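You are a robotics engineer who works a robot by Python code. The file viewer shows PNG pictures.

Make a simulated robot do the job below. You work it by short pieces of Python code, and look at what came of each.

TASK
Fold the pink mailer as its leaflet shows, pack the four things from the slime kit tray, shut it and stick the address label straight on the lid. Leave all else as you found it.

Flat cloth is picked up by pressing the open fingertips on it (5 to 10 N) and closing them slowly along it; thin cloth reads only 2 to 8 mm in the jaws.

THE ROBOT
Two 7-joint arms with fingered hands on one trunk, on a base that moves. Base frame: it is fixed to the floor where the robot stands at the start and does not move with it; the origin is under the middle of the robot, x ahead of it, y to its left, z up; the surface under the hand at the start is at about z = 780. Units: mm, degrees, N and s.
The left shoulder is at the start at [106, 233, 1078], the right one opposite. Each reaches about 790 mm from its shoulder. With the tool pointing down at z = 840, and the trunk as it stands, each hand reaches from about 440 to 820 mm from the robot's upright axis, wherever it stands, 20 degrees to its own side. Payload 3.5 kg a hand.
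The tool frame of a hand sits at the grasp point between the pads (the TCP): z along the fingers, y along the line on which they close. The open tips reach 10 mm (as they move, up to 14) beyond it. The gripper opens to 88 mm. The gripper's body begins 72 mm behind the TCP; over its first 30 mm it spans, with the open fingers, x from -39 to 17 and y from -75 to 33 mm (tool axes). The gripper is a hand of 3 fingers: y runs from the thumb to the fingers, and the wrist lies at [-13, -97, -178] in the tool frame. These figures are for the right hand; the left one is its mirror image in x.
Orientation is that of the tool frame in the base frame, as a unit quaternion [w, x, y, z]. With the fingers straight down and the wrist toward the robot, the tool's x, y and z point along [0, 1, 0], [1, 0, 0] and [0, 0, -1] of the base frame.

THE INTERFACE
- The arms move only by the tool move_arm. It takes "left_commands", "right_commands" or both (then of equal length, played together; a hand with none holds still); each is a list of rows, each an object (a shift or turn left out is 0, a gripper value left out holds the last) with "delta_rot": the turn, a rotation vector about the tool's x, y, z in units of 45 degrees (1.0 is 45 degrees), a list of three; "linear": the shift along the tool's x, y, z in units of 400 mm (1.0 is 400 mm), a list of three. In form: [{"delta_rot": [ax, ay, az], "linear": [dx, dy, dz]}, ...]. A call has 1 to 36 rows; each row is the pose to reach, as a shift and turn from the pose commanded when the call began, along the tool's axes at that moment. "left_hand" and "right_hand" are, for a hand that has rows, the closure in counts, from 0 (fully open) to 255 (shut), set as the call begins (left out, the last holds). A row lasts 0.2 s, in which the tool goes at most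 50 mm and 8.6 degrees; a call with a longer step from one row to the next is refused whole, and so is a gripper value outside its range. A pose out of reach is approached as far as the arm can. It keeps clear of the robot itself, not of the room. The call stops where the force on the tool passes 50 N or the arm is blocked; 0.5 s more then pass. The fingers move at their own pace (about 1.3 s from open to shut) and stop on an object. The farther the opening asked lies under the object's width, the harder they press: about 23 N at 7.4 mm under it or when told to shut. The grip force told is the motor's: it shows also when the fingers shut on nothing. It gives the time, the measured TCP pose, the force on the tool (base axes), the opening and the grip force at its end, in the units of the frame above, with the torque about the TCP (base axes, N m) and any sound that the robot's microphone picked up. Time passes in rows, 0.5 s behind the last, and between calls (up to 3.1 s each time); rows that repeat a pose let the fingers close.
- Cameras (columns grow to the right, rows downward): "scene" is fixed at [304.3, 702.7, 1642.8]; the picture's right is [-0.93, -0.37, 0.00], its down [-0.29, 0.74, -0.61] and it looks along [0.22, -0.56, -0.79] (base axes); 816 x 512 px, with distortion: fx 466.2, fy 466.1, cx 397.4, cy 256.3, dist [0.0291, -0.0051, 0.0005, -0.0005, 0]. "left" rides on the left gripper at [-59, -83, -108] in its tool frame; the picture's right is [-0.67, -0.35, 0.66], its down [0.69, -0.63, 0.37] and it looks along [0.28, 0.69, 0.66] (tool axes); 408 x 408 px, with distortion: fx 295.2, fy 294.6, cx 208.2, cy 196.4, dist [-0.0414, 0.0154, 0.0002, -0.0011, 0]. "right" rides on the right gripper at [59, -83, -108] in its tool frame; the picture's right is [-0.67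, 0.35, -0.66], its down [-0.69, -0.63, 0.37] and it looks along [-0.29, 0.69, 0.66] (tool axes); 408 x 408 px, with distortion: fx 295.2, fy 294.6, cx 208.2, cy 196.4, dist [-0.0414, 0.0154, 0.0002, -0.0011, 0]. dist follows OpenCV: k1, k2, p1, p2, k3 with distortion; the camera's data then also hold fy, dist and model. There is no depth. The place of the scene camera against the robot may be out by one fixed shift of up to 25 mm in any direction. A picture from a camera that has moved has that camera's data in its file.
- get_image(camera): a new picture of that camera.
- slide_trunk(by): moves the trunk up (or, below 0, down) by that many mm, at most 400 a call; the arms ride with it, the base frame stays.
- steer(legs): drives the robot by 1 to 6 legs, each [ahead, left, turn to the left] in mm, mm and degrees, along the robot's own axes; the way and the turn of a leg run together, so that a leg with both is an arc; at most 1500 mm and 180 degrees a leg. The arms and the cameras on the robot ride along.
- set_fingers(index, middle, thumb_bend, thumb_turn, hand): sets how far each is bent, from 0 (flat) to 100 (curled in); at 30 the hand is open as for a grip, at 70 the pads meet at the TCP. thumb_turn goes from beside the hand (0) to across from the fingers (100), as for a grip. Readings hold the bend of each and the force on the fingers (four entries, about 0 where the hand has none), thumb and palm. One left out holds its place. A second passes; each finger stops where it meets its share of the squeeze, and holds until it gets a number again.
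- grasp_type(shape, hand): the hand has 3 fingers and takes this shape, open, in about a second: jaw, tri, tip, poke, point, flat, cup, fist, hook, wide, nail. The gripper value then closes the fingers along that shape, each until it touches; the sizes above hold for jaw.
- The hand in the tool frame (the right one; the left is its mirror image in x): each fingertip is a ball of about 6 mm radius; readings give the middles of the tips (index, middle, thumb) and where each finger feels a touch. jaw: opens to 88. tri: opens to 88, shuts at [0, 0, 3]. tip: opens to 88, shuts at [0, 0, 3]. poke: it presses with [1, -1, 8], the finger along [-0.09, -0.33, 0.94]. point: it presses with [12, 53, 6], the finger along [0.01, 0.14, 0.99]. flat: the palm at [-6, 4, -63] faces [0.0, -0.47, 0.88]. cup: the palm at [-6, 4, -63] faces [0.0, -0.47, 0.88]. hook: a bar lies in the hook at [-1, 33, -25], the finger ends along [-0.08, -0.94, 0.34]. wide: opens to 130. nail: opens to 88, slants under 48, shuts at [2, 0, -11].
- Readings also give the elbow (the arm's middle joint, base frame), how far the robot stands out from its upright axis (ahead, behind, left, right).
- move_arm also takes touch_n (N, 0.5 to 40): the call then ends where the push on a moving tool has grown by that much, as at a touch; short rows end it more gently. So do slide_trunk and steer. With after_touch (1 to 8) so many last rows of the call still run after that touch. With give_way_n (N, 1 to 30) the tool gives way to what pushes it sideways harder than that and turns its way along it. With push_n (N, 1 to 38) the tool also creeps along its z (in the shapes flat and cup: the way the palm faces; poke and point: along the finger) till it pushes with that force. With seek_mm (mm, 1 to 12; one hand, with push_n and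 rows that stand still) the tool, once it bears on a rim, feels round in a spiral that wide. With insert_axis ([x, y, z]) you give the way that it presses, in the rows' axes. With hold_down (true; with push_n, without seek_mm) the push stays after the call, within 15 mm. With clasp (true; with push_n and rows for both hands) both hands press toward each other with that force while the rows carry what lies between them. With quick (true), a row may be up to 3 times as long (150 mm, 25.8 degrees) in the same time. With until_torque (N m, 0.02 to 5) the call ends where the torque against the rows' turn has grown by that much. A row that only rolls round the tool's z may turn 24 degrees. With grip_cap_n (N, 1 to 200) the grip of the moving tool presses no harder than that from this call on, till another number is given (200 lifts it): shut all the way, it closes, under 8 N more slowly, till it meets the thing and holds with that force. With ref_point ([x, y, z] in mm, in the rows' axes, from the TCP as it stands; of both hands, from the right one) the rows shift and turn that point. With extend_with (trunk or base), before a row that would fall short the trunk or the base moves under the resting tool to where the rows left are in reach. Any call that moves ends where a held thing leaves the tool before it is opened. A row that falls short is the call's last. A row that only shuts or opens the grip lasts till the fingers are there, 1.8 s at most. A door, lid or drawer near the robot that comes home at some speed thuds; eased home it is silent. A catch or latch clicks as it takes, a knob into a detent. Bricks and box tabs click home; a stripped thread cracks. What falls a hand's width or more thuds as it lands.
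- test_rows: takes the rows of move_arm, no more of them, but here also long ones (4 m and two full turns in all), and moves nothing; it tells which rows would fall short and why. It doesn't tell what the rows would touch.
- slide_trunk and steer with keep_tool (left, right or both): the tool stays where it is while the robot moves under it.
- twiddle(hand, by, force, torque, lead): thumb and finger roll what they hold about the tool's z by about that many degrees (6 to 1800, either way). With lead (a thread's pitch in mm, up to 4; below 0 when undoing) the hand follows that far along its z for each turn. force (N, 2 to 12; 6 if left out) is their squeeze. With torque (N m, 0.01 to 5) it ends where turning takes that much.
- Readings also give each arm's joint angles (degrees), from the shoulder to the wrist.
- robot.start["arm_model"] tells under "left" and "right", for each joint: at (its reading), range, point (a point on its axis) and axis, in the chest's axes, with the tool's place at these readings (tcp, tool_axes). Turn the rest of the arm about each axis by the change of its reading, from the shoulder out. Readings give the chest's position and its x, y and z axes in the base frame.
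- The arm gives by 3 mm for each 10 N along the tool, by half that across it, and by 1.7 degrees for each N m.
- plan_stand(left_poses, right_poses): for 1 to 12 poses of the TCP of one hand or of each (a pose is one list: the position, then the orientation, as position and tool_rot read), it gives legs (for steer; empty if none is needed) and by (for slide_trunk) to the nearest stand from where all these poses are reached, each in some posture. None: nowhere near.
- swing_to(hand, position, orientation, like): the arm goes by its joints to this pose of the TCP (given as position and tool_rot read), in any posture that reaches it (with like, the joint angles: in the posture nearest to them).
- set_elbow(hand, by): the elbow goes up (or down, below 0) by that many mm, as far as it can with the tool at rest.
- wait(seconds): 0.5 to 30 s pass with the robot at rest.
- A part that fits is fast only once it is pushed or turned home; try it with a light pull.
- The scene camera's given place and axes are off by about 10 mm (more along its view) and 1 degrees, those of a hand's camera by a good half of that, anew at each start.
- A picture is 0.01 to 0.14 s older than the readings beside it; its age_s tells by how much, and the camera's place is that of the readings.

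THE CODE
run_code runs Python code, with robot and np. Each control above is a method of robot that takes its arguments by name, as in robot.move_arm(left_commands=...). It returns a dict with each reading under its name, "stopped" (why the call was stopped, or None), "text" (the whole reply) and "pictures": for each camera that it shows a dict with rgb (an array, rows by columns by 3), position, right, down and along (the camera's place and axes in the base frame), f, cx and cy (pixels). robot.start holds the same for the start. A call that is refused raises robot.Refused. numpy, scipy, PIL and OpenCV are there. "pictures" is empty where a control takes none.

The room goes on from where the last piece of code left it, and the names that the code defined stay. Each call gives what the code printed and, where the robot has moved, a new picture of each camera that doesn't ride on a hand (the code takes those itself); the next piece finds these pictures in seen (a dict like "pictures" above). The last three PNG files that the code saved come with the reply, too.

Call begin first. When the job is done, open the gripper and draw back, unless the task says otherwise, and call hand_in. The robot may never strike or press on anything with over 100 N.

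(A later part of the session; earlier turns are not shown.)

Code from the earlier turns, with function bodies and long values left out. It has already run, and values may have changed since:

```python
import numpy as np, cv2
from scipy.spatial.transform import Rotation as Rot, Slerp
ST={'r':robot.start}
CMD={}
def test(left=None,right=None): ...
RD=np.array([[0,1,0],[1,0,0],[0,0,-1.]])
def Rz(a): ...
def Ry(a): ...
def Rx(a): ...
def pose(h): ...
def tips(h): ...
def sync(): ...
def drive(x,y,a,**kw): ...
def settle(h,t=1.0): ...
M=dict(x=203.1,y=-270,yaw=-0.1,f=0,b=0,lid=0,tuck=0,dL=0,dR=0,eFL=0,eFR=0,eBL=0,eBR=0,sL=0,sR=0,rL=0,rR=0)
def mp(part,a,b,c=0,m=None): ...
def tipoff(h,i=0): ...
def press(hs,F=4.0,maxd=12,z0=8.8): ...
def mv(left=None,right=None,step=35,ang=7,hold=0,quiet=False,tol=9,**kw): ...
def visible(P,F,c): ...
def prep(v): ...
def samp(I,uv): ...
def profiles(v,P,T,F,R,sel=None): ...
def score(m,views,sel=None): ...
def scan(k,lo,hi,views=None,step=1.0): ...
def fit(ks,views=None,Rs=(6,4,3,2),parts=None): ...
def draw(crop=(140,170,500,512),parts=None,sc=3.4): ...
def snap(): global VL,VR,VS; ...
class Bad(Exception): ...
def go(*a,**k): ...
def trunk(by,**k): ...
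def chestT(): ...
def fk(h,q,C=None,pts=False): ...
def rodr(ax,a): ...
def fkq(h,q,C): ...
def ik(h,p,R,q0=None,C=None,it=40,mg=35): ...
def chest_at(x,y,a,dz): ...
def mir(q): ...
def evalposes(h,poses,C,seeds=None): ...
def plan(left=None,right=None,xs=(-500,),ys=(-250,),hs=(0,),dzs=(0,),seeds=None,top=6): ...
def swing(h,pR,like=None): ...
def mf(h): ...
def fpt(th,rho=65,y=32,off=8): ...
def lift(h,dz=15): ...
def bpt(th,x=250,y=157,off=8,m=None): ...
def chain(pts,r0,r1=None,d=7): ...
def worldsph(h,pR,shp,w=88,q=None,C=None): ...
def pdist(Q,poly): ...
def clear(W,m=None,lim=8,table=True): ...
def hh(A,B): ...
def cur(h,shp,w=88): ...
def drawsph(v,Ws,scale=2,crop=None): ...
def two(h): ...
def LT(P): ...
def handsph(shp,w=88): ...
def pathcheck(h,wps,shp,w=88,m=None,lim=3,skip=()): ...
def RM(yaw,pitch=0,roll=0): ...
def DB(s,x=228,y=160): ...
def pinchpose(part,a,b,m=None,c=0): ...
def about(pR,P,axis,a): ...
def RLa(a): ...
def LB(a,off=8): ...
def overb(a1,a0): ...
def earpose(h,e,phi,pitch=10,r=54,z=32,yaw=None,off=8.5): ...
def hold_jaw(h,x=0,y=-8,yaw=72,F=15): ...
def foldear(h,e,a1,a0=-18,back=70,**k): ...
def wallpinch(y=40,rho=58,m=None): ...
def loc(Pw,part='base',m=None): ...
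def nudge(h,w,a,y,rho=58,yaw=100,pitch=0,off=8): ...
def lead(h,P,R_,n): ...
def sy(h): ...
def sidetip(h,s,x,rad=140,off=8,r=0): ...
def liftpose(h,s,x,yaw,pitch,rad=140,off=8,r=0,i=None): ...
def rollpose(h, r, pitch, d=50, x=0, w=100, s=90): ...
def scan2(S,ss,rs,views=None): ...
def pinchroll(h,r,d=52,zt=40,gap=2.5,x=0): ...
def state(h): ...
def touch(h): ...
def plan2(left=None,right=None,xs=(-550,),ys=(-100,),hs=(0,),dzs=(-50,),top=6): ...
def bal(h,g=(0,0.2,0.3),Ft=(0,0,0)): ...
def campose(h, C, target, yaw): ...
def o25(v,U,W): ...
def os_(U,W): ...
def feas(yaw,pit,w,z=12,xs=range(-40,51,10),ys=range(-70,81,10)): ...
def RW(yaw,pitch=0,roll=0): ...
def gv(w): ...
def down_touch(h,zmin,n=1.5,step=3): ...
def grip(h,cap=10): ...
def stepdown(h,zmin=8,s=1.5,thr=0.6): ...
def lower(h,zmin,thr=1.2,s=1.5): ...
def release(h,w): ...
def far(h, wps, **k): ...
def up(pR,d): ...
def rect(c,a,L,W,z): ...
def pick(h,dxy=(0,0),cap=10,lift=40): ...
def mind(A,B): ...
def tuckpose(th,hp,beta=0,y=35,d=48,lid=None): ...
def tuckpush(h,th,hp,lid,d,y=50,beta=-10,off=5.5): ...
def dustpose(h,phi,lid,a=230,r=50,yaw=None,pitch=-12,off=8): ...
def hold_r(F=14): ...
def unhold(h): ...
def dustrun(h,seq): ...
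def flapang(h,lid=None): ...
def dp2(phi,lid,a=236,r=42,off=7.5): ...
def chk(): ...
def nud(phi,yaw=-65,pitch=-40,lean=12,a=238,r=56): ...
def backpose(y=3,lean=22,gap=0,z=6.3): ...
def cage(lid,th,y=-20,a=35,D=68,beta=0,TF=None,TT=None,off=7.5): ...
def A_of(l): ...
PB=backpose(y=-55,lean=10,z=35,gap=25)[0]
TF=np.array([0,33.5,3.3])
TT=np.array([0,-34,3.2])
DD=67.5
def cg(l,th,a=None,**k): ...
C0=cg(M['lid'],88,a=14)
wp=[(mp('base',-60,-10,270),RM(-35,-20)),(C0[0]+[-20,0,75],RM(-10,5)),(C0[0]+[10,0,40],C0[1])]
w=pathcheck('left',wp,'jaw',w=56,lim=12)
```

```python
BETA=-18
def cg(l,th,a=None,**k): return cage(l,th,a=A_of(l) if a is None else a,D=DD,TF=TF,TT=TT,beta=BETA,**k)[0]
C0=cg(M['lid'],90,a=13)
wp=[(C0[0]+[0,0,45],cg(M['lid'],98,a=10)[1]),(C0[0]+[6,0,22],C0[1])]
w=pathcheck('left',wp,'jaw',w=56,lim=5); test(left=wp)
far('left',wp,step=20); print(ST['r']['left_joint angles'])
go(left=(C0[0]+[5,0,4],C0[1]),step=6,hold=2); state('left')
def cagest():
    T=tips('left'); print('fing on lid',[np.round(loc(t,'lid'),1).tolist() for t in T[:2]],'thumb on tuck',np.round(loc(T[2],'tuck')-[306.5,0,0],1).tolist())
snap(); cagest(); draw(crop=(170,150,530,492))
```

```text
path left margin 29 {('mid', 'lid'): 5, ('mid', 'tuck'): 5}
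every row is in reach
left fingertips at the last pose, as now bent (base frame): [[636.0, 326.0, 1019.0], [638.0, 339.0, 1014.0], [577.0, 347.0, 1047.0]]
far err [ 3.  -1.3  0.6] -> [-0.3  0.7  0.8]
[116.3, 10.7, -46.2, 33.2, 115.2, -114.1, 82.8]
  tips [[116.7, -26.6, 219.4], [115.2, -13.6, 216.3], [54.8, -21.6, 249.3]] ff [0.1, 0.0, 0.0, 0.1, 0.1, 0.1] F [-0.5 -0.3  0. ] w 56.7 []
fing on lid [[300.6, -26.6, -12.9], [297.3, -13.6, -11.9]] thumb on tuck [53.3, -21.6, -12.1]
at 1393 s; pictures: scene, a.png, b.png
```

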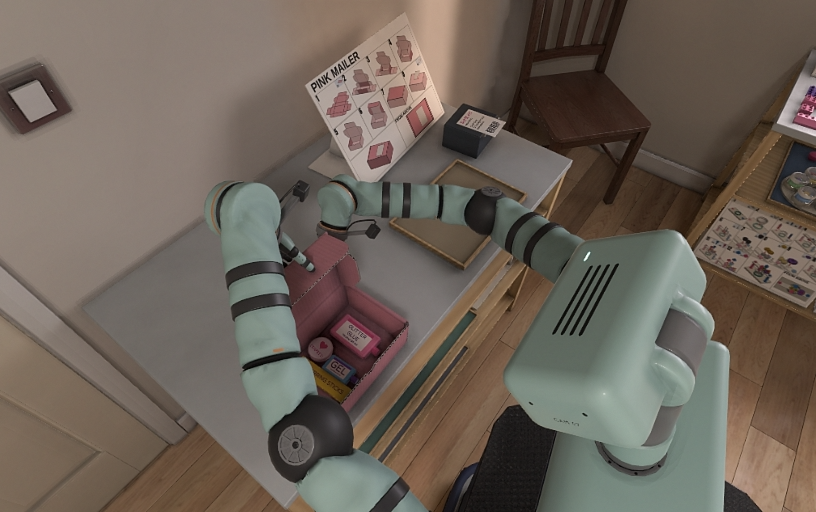

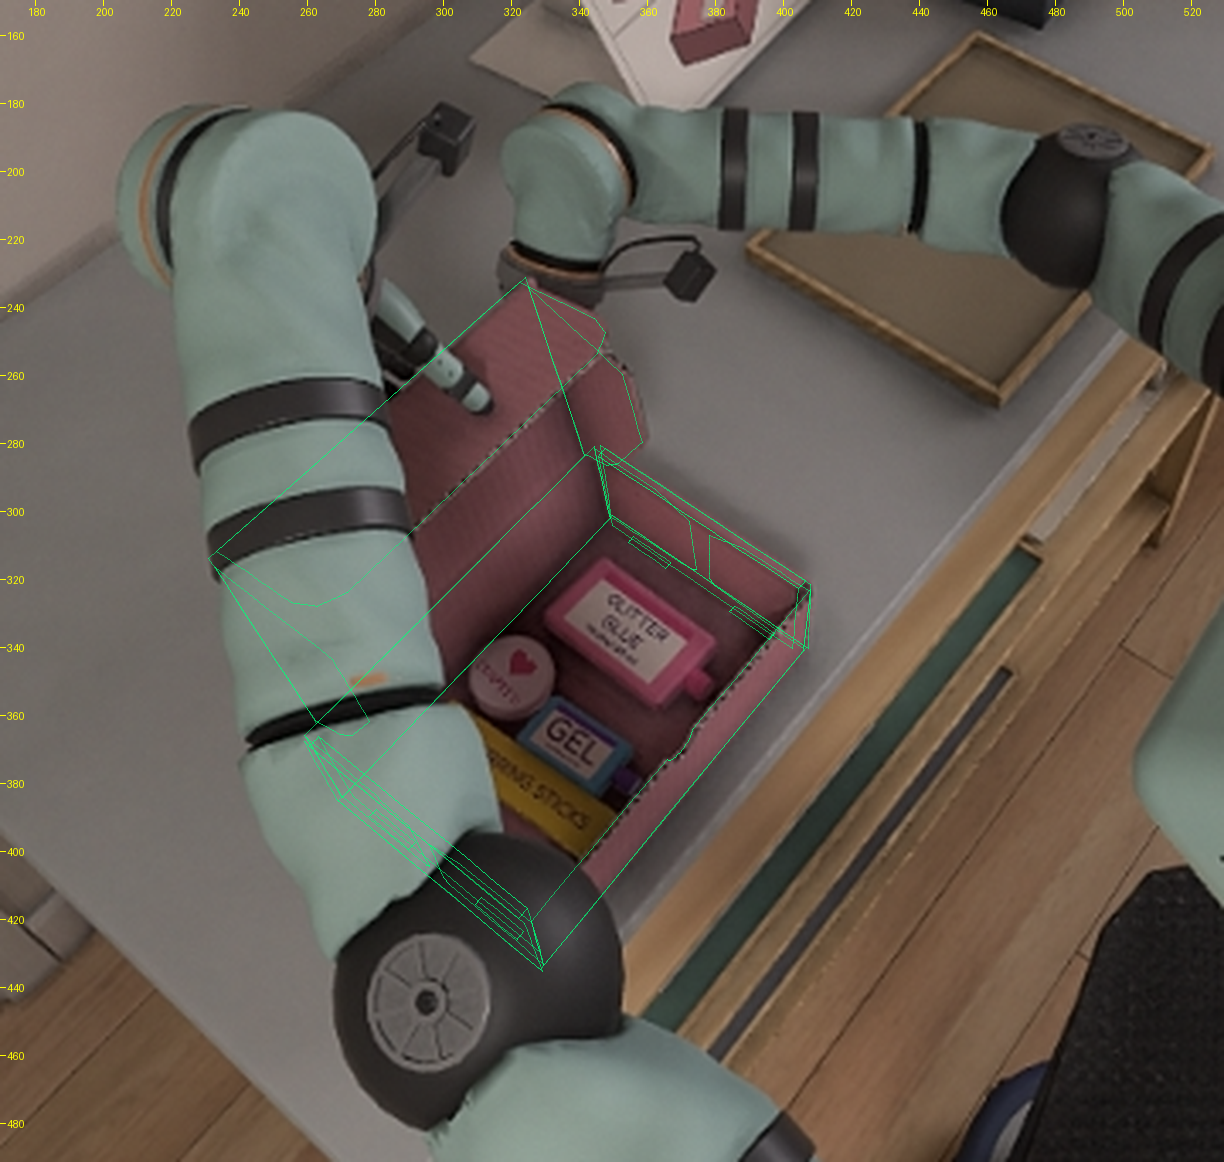

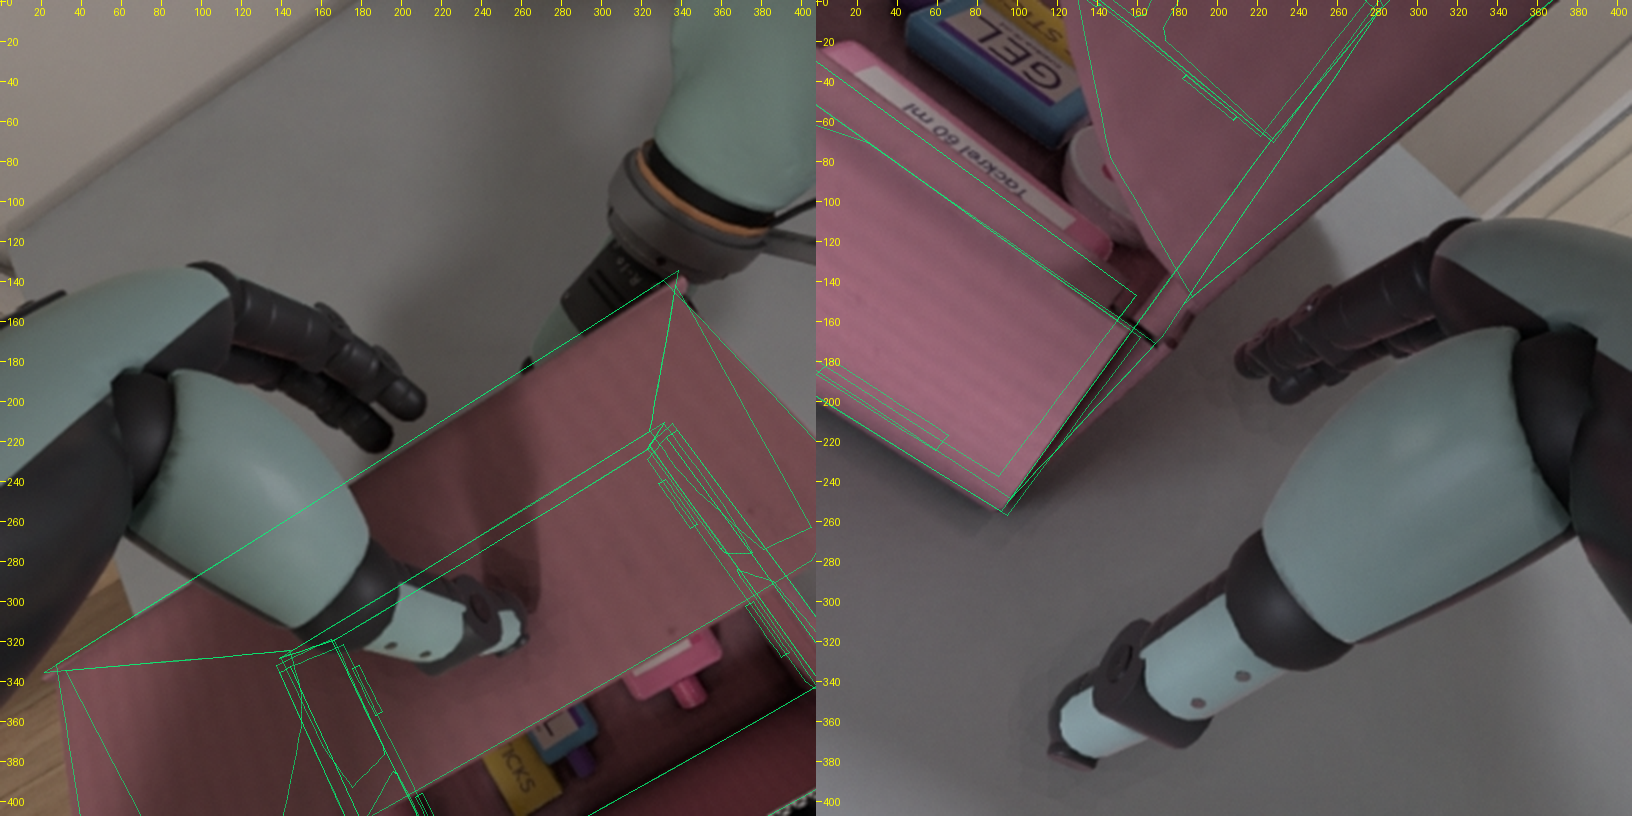

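```python
def arc(seq,step=6):
    r=mv(left=[cg(l,t,a=a) for l,t,a in seq],step=step,ang=3,hold=3,quiet=True); state('left'); touch('left')
    M['lid'],M['tuck']=seq[-1][:2]; snap(); scan('lid',M['lid']-10,M['lid']+12); fit('lid'); scan('tuck',85,115); fit('lid tuck'); fit('x y yaw b lid tuck'); cagest(); draw(crop=(170,150,530,492)); return r
arc([(-6,92,15),(-2,95,18),(8,97,22),(20,99,27)])
```

```text
tips [[44.8, -25.9, 201.5], [46.2, -12.3, 198.5], [-10.4, -21.6, 207.8]] ff [0.4, 0.8, 0.1, 0.0, 1.1, 0.0] F [ 0.6 -0.8  2. ] w 43.8 []
  touch [[40.4, -26.7, 200.6], [42.7, -12.4, 196.3], [-8.7, -21.9, 202.4]] bend [51.0, 50.0, 50.0, 100.0] grip 0.8 tq [0.0, 0.03, 0.01]
scan lid [(21.0, 18.9)]
fit {'lid': (21.4, 0.1)} n 472 med 0.23
scan tuck [(99.0, 16.1), (88.0, 8.3)]
fit {'lid': (21.4, 0.1), 'tuck': (97.6, 0.6)} n 469 med 0.13
fit {'x': (94.9, 0.1), 'y': (-244.0, 0.1), 'yaw': (0.6, 0.1), 'b': (89.0, 0.1), 'lid': (18.3, 0.2), 'tuck': (100.4, 0.5)} n 536 med 0.05
fing on lid [[283.2, -25.1, -4.7], [279.9, -11.5, -5.0]] thumb on tuck [45.6, -21.0, -7.5]
at 1397 s; pictures: scene, a.png, b.png
```

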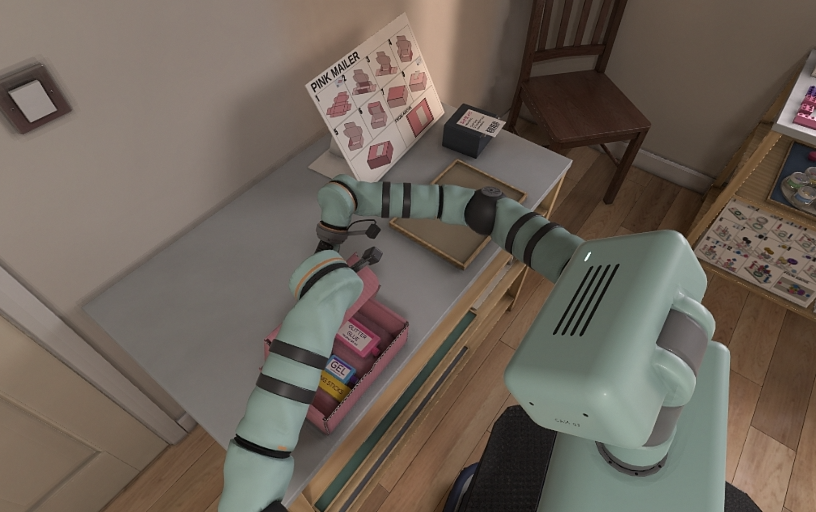

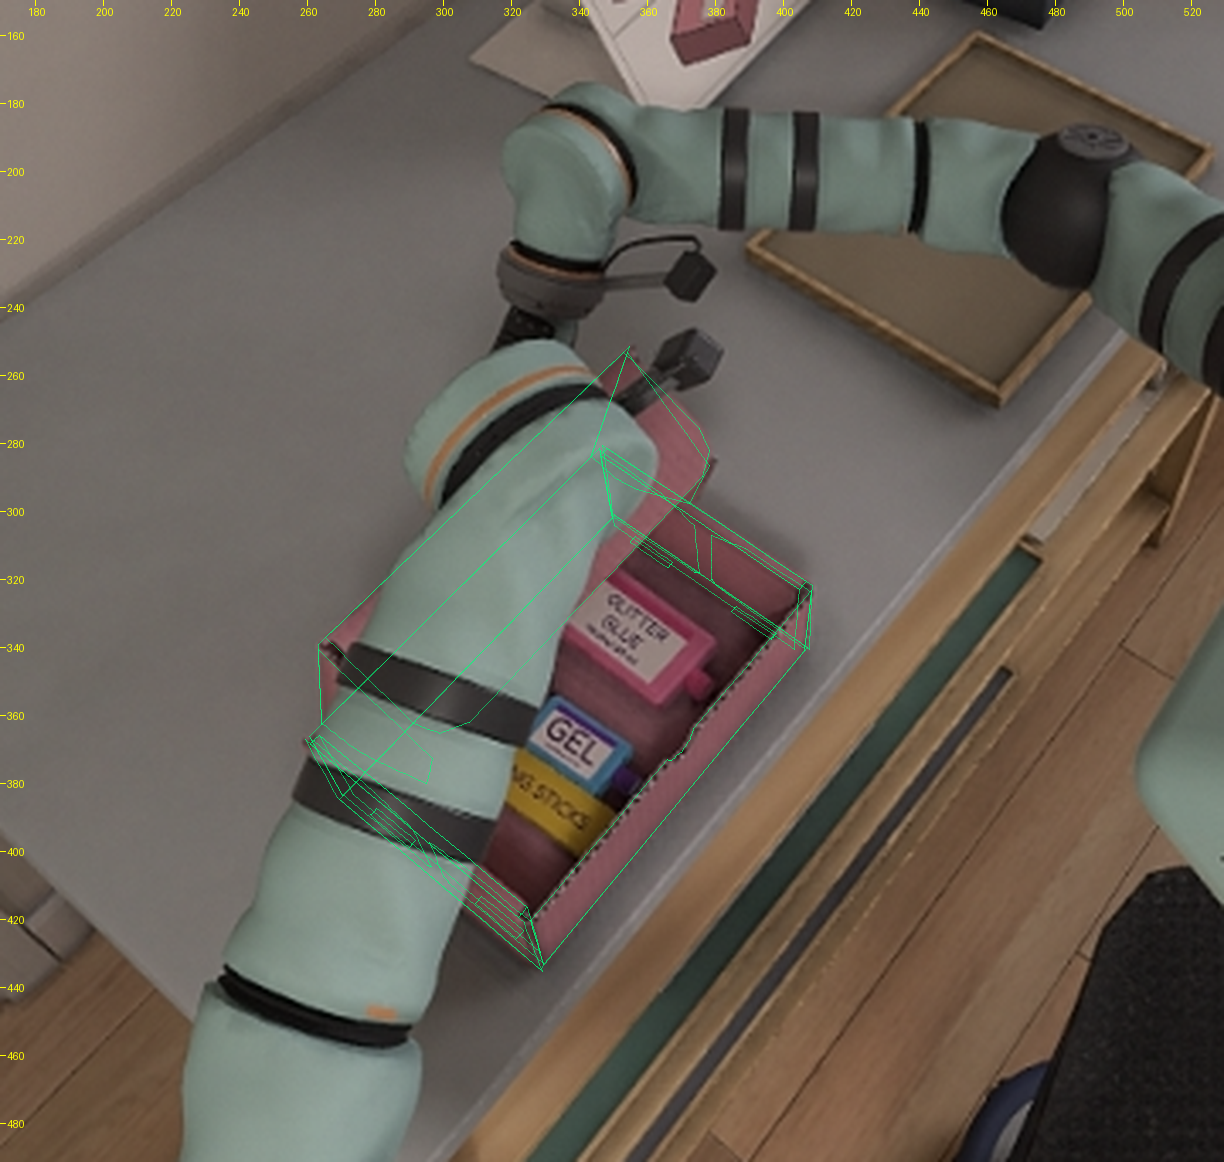

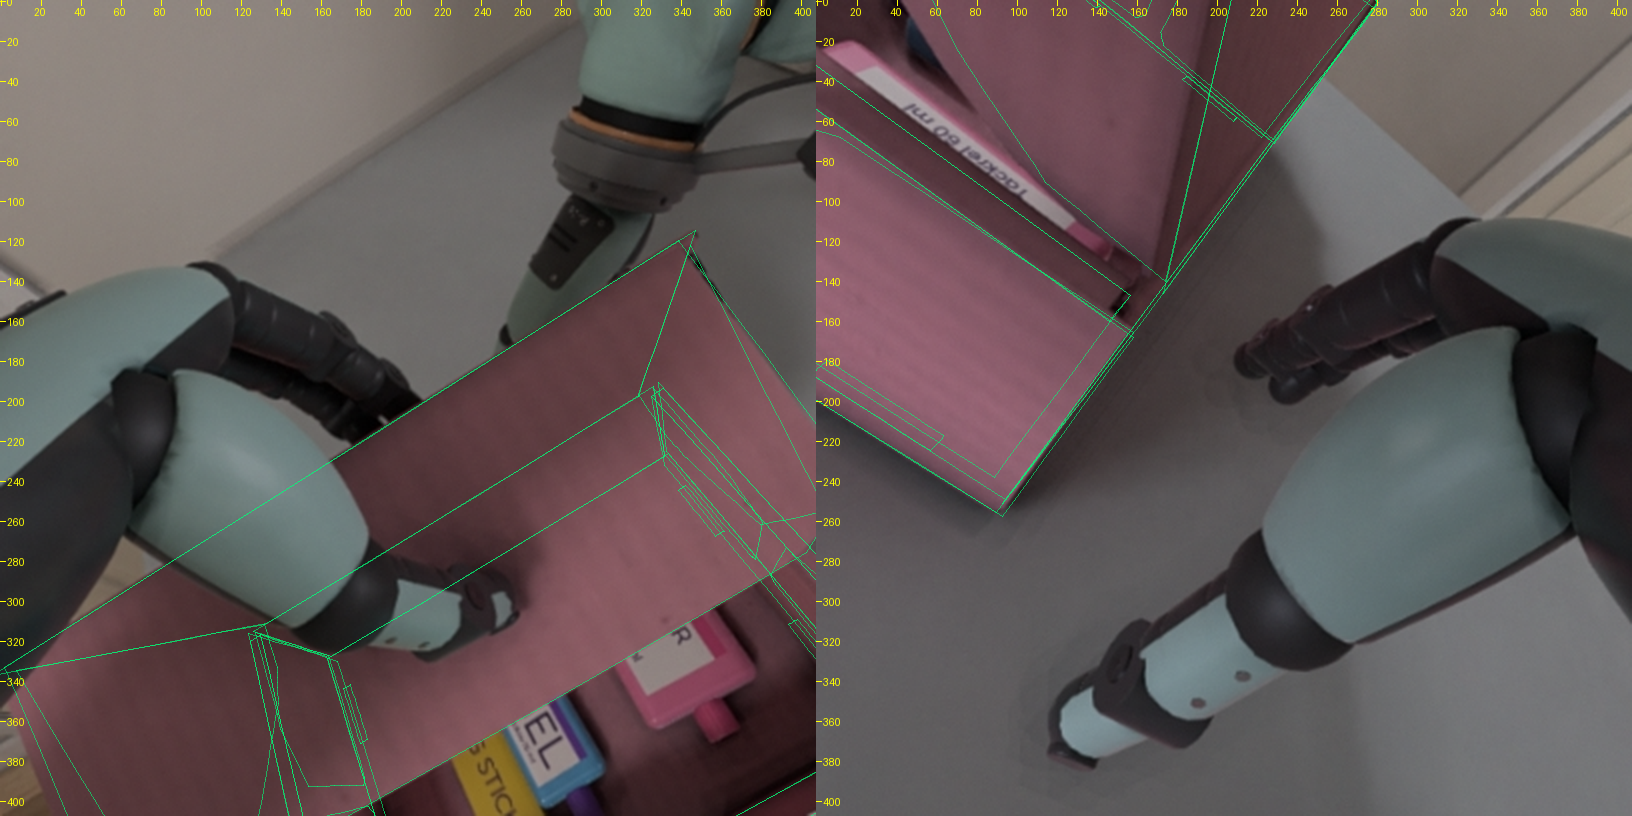

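```python
TI=np.array([tipoff('right',i) for i in range(3)]); print(TI)
def backpose2(y,lean,gap,z):
    R_=Rz(M['yaw'])@Ry(lean)@Rz(87)@RD@Rx(1.0); T=TI@R_.T
    return (mp('base',77.3+1.5+6+gap,y,z-1.8)-np.r_[T[0,:2],T[:,2].min()],R_),T
PB,T=backpose2(-12,10,2.0,6.3); print(T)
wp=[(PB[0]+[10,0,22],PB[1]),(PB[0]+[0.5,0,6],PB[1])]
w=pathcheck('right',wp,'jaw',lim=10); print(mind(worldsph('right',PB,'jaw'),worldsph('left',CMD['left'],'jaw',50)))
go(right=wp,step=10,hold=2); state('right')
press(['right'],F=5,maxd=10,z0=6.3); state('right'); touch('right'); state('left')
```

```text
[[  5.1  47.    2.3]
 [ -8.8  51.2   3. ]
 [  0.4 -50.3   0.7]]
[[ -3.6  47.1  -2.6]
 [ 10.1  50.7  -5.8]
 [ -2.4 -50.2   0.7]]
path right margin 59 {('idx', 'b'): 3, ('thumb', 'b'): 3, ('thumb', 'lid'): 4, ('thumb', 'eBR'): 5, ('thumb', 'sR'): 6, ('palm', 'b'): 7, ('palm', 'lid'): 7, ('idx', 'base'): 10, ('idx', 'lid'): 7, ('idx', 'table'): 9, ('mid', 'table'): 6, ('thumb', 'rR'): 8}
(91, 'flange', 'idx')
  tips [[85.9, -12.7, 13.2], [99.7, -9.3, 9.9], [86.0, -110.1, 16.3]] ff [0.1, 0.0, 0.0, 0.0, 0.1, 0.1] F [0.  0.1 0.1] w 82.2 []
press right [ 186.  -302.2    8.8] [ 180.9 -254.9    9.3] [-1.2 -0.3  7.8]
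  tips [[85.8, -11.8, 7.5], [99.4, -9.6, 4.6], [86.0, -109.2, 9.8]] ff [0.0, 7.7, 0.0, 0.0, 0.0, 0.1] F [-0.8 -0.6  7.5] w 82.0 []
  touch [None, [102.7, -6.7, -2.6], None] bend [32.0, 30.0, 34.0, 97.0] grip 0.1 tq [0.33, -0.16, 0.08]
  tips [[44.4, -23.8, 201.0], [45.7, -10.2, 198.0], [-10.8, -19.8, 207.3]] ff [0.2, 0.8, 0.0, 0.0, 1.5, 0.0] F [ 0.9 -0.3  1.7] w 44.4 []
at 1402 s; pictures: scene
```

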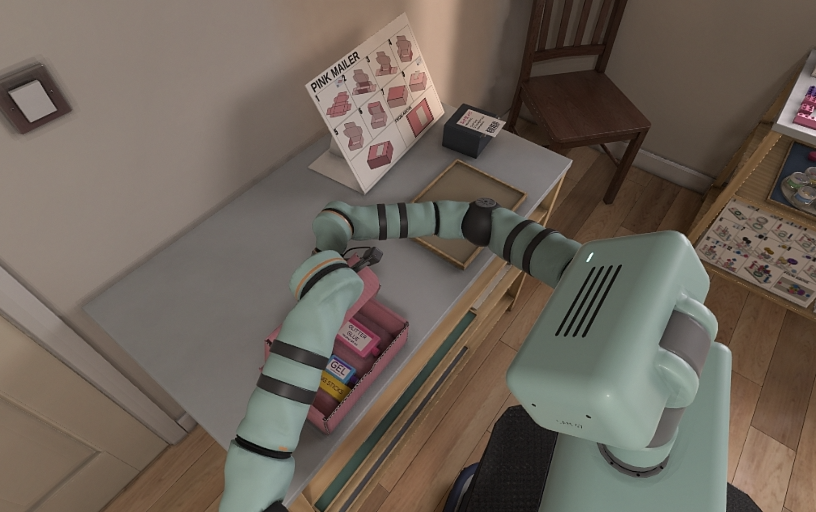

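```python
def retip():
    global TF,TT,DD
    TF=(tipoff('left',0)+tipoff('left',1))/2; TT=tipoff('left',2).copy(); TF[0]=0; TT[0]=0; DD=float(np.linalg.norm(TF-TT)); print('tips',TF,TT,round(DD,1))
retip(); print(cage(18.3,100.4,a=25,D=DD)[2:]); P=cg(18.3,100.4,a=25,off=6.5); print(P[0]-CMD['left'][0],np.degrees(Rot.from_matrix(P[1].T@CMD['left'][1]).magnitude()))
def arc(seq,step=6,fitbox=True):
    r=mv(left=[cg(l,t,a=a,off=7) for l,t,a in seq],step=step,ang=3,hold=3,quiet=True); state('left'); touch('left'); state('right')
    M['lid'],M['tuck']=seq[-1][:2]; snap(); scan('lid',M['lid']-10,M['lid']+12); fit('lid'); scan('tuck',85,115); fit('lid tuck')
    if fitbox: fit('x y yaw b lid tuck')
    cagest(); draw(crop=(170,150,530,492)); return r
arc([(28,101,26),(38,102,27),(47,103,27)])
```

```text
tips [ 0.  27.1  3.7] [  0.  -29.3   2.1] 56.4
(42.57927444358223, np.float64(8.650673750907863))
[ 0.8 -0.8  1.3] 0.1851727033332123
  tips [[-6.2, -23.0, 171.1], [-3.7, -9.4, 169.0], [-59.0, -18.0, 151.0]] ff [0.2, 0.9, 0.0, 0.1, 1.7, 0.1] F [-0.5 -0.3  2.7] w 44.7 []
  touch [None, [-6.7, -8.9, 165.7], [-54.5, -18.7, 146.6]] bend [50.0, 50.0, 50.0, 100.0] grip 0.4 tq [0.01, 0.04, -0.01]
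  tips [[86.1, -11.4, 7.1], [99.6, -9.2, 4.2], [86.3, -108.8, 9.4]] ff [0.0, 6.3, 0.0, 0.1, 0.1, 0.0] F [0.1 0.1 6.6] w 81.4 []
scan lid [(46.0, 79.3)]
fit {'lid': (46.0, 0.1)} n 596 med 0.26
scan tuck [(104.0, 24.2)]
fit {'lid': (45.5, 0.1), 'tuck': (100.3, 0.5)} n 600 med 0.19
fit {'x': (95.6, 0.2), 'y': (-243.7, 0.1), 'yaw': (0.6, 0.1), 'b': (90.8, 0.2), 'lid': (43.4, 0.2), 'tuck': (101.6, 0.4)} n 644 med 0.04
fing on lid [[280.1, -23.3, -5.1], [276.9, -9.7, -5.4]] thumb on tuck [46.6, -18.3, -5.5]
at 1406 s; pictures: scene, a.png, b.png
```

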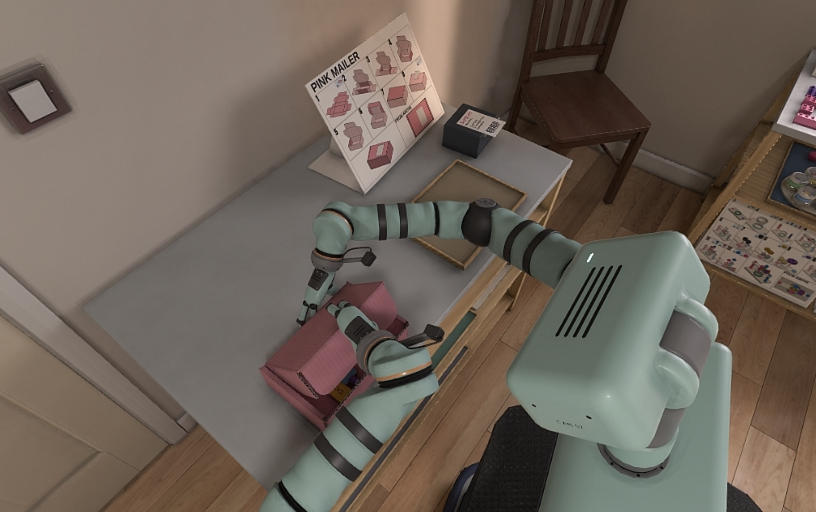

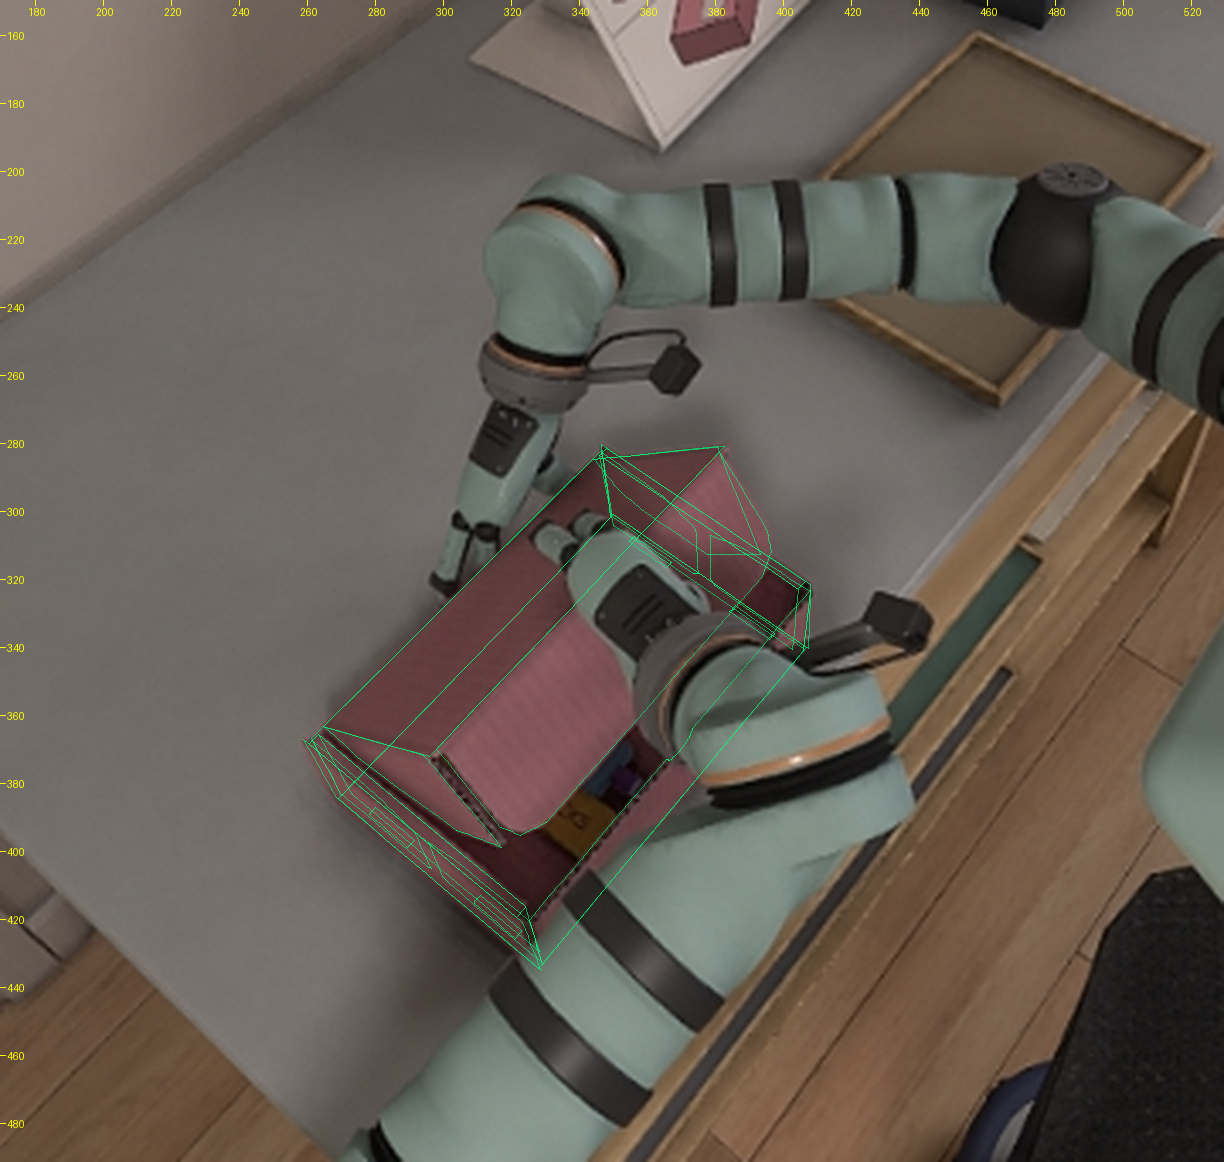

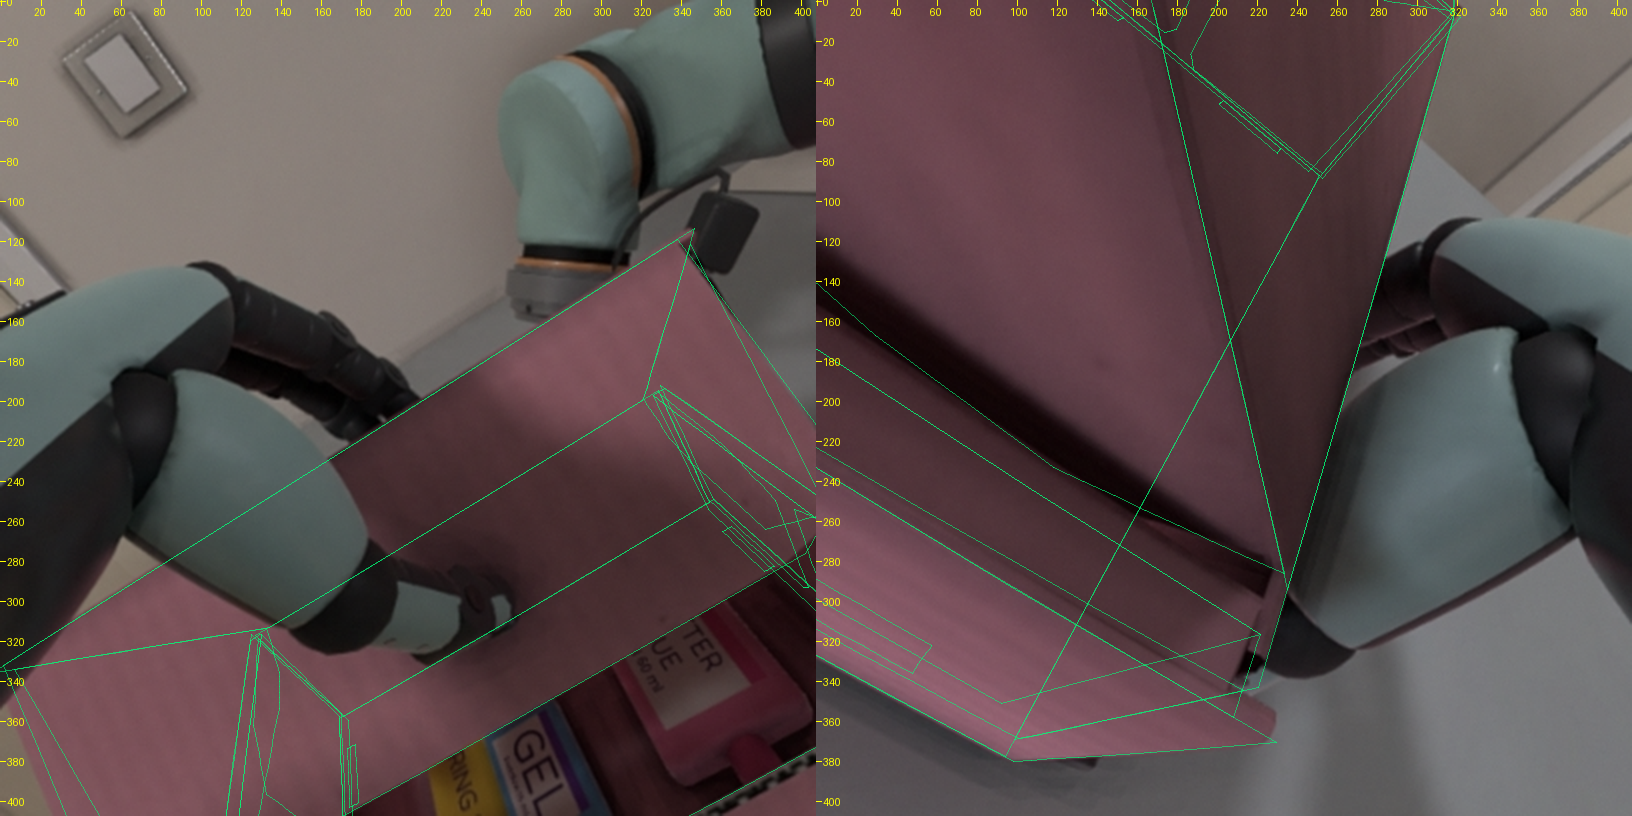

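```python
retip()
seq=[(49,105,27),(53,107,28),(57,108,28)]
test(left=[cg(l,t,a=a,off=7) for l,t,a in seq+[(62,108,28),(66,108,28)]])
arc(seq,step=4); print(ST['r']['left_joint angles'])
print('tuck tip',np.round(loc(mp('tuck',380.4,0,-1.5)),1),'wall top',np.round(loc(mp('f',-155.4,30,1.5)),1))
```

```text
tips [ 0.  27.1  3.7] [  0.  -30.1   1.1] 57.3
every row is in reach
left fingertips at the last pose, as now bent (base frame): [[493.0, 364.0, 916.0], [499.0, 376.0, 914.0], [457.0, 378.0, 873.0]]
  tips [[-25.5, -25.5, 150.8], [-22.6, -11.9, 149.4], [-70.2, -20.9, 116.2]] ff [0.2, 0.6, 0.0, 0.0, 1.8, 0.1] F [-1.3  0.3  2. ] w 44.5 []
  touch [None, [-25.8, -11.6, 144.2], [-64.7, -20.9, 112.3]] bend [50.0, 50.0, 50.0, 100.0] grip 0.3 tq [0.01, 0.06, -0.01]
  tips [[84.7, -10.3, 6.9], [98.7, -9.6, 4.7], [85.2, -109.2, 9.9]] ff [0.0, 7.5, 0.0, 0.0, 0.0, 0.0] F [ 0.2 -0.9  6.9] w 82.0 []
scan lid [(57.0, 88.8)]
fit {'lid': (56.7, 0.1)} n 675 med 0.06
scan tuck [(105.0, 29.6), (97.0, 21.9)]
fit {'lid': (56.6, 0.1), 'tuck': (104.5, 0.3)} n 676 med 0.05
fit {'x': (95.3, 0.2), 'y': (-243.7, 0.1), 'yaw': (0.6, 0.1), 'b': (90.7, 0.1), 'lid': (56.6, 0.2), 'tuck': (104.3, 0.3)} n 676 med 0.04
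fing on lid [[280.2, -25.5, -6.1], [277.1, -11.9, -6.6]] thumb on tuck [47.5, -20.9, -4.5]
[79.0, 31.0, -73.7, 129.4, 26.0, -106.9, 131.0]
tuck tip [-75.4  -0.   90.2] wall top [-79.2  30.   78.1]
at 1408 s; pictures: scene, a.png, b.png
```

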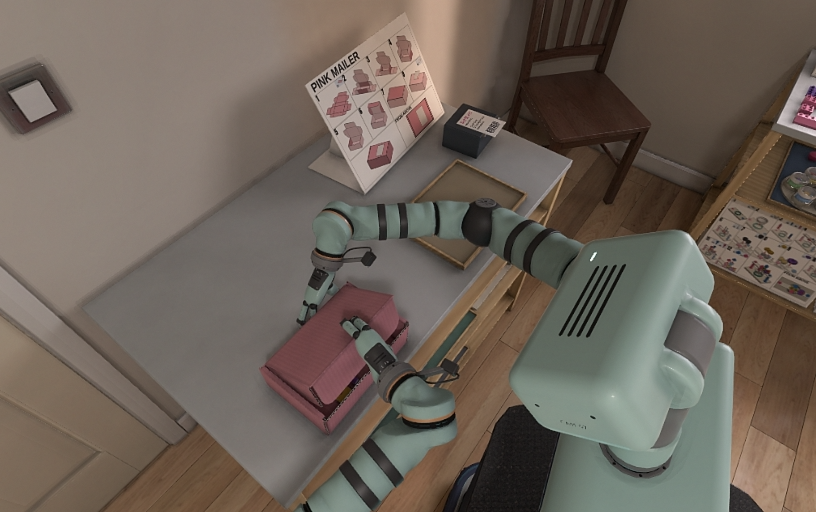

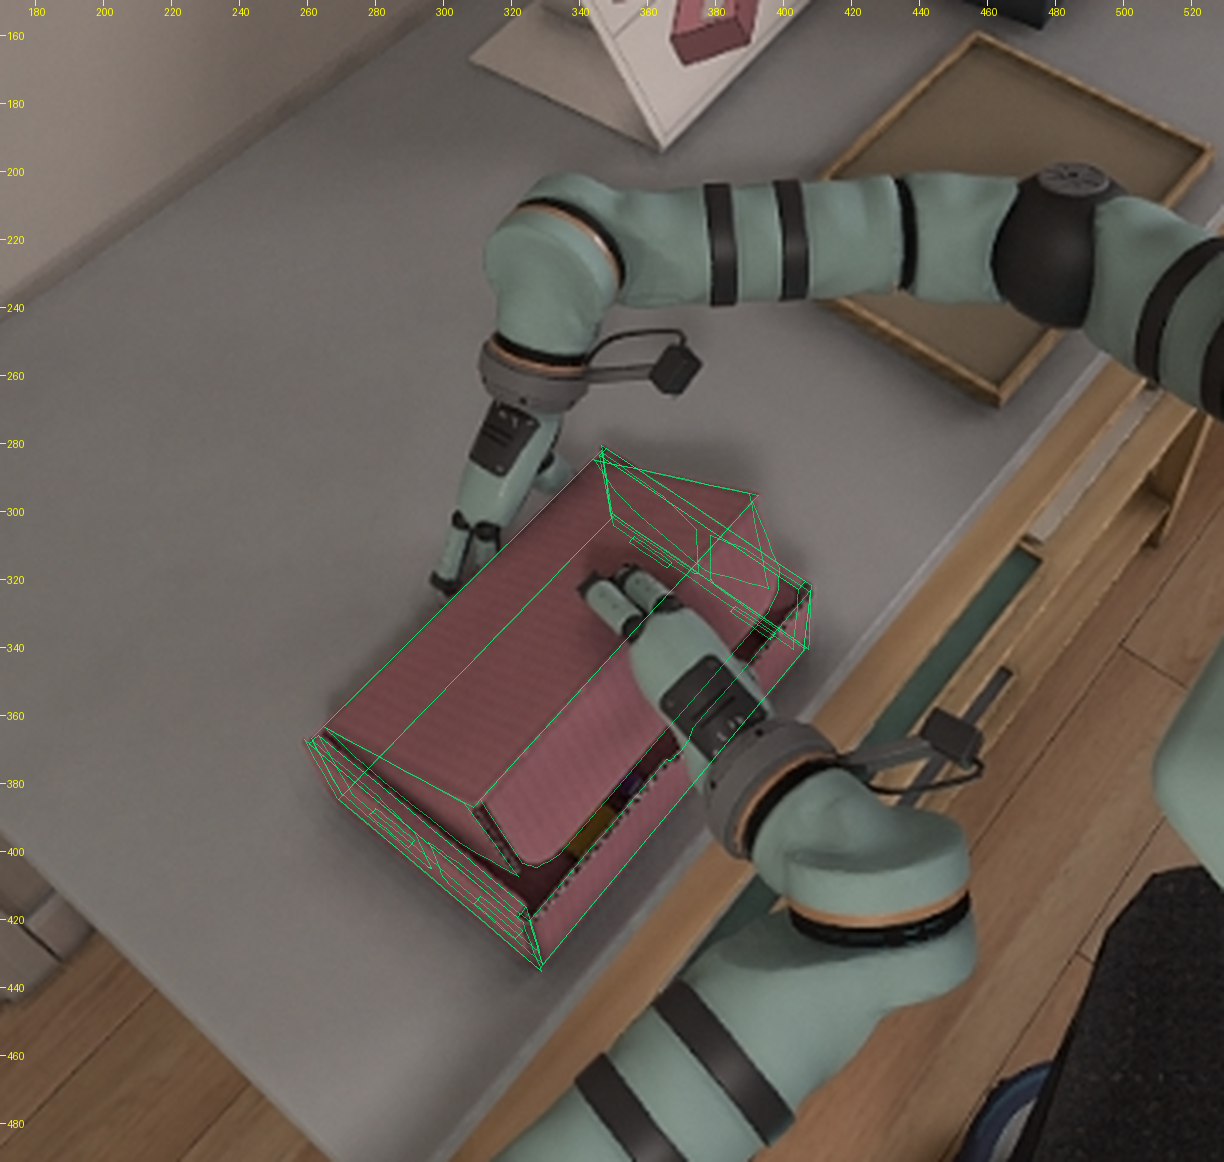

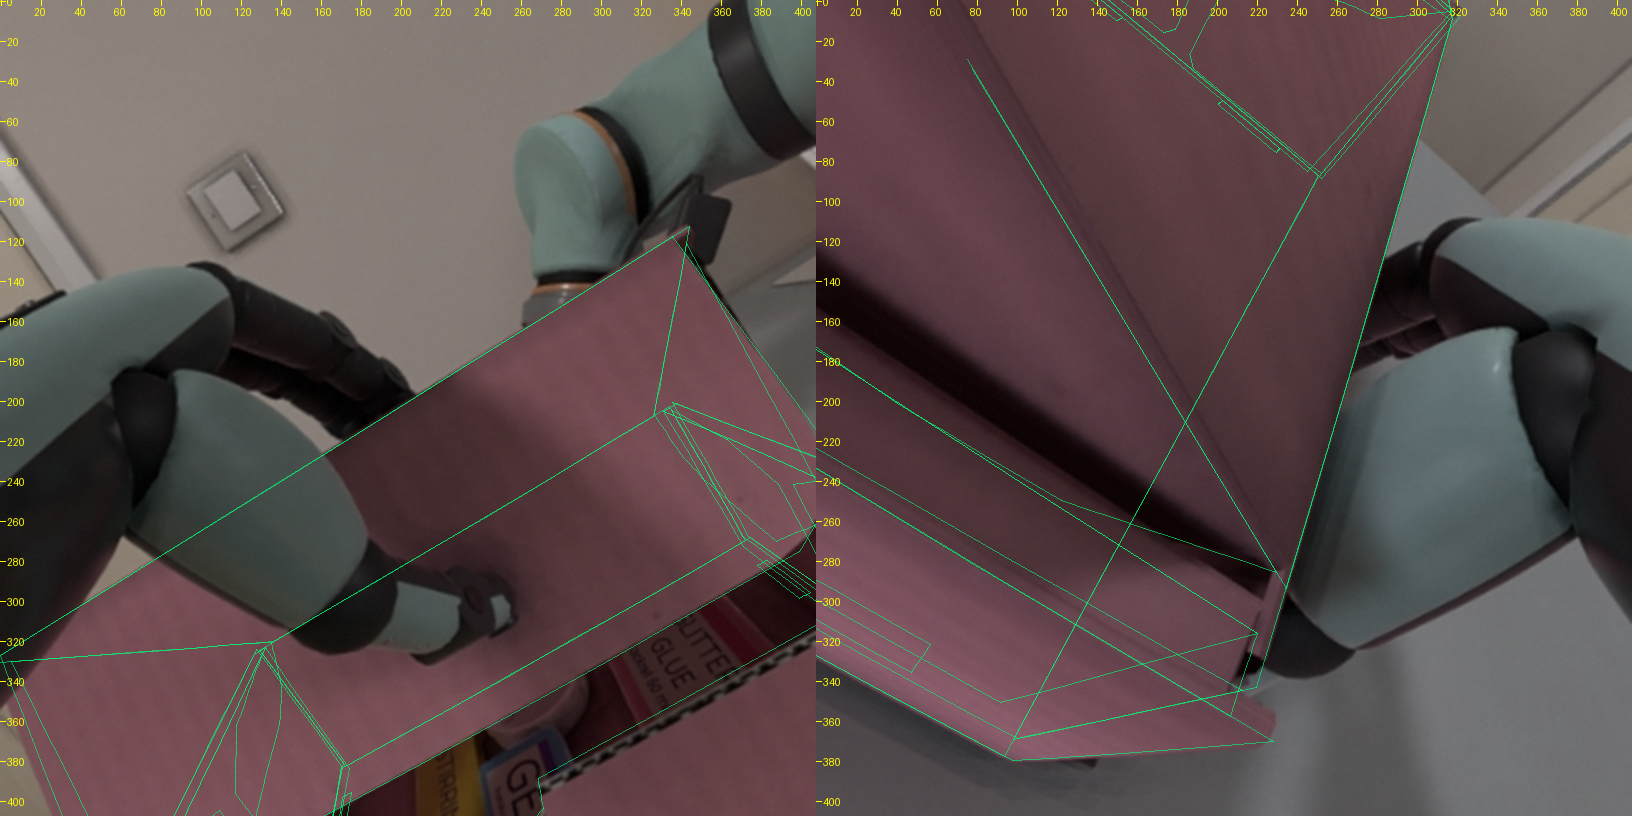

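```python
arc([(58,110,28),(62,110,28),(66,109,28)],step=3); print(ST['r']['left_joint angles'])
print('tuck tip',np.round(loc(mp('tuck',380.4,0,-1.5)),1),'wall top',np.round(loc(mp('f',-155.4,30,1.5)),1))
```

```text
tips [[-35.8, -25.6, 132.5], [-32.8, -12.0, 131.7], [-73.7, -21.1, 90.5]] ff [0.2, 0.7, 0.0, 0.0, 1.6, 0.1] F [-1.2  0.2  1.8] w 44.8 []
  touch [None, [-33.8, -12.2, 126.4], [-66.9, -20.7, 87.9]] bend [50.0, 50.0, 49.0, 100.0] grip 0.7 tq [-0.02, 0.05, 0.01]
  tips [[85.2, -10.2, 6.7], [99.2, -9.6, 4.5], [85.6, -109.1, 9.7]] ff [0.2, 6.9, 0.1, 0.0, 0.3, 0.1] F [ 0.2 -0.7  7. ] w 81.8 []
scan lid [(66.0, 79.2)]
fit {'lid': (65.8, 0.1)} n 624 med 0.24
scan tuck [(105.0, 21.3), (87.0, 15.1)]
fit {'lid': (65.7, 0.1), 'tuck': (106.2, 0.4)} n 622 med 0.07
fit {'x': (95.8, 0.2), 'y': (-243.5, 0.1), 'yaw': (0.6, 0.1), 'b': (90.1, 0.2), 'lid': (66.3, 0.2), 'tuck': (105.3, 0.4)} n 642 med 0.05
fing on lid [[281.3, -25.8, -4.2], [278.2, -12.2, -4.7]] thumb on tuck [49.6, -21.3, -6.0]
[75.4, 30.2, -82.5, 127.7, 6.6, -106.2, 134.1]
tuck tip [-73.3   0.   65.8] wall top [-79.2  30.   78.1]
at 1412 s; pictures: scene, a.png, b.png
```

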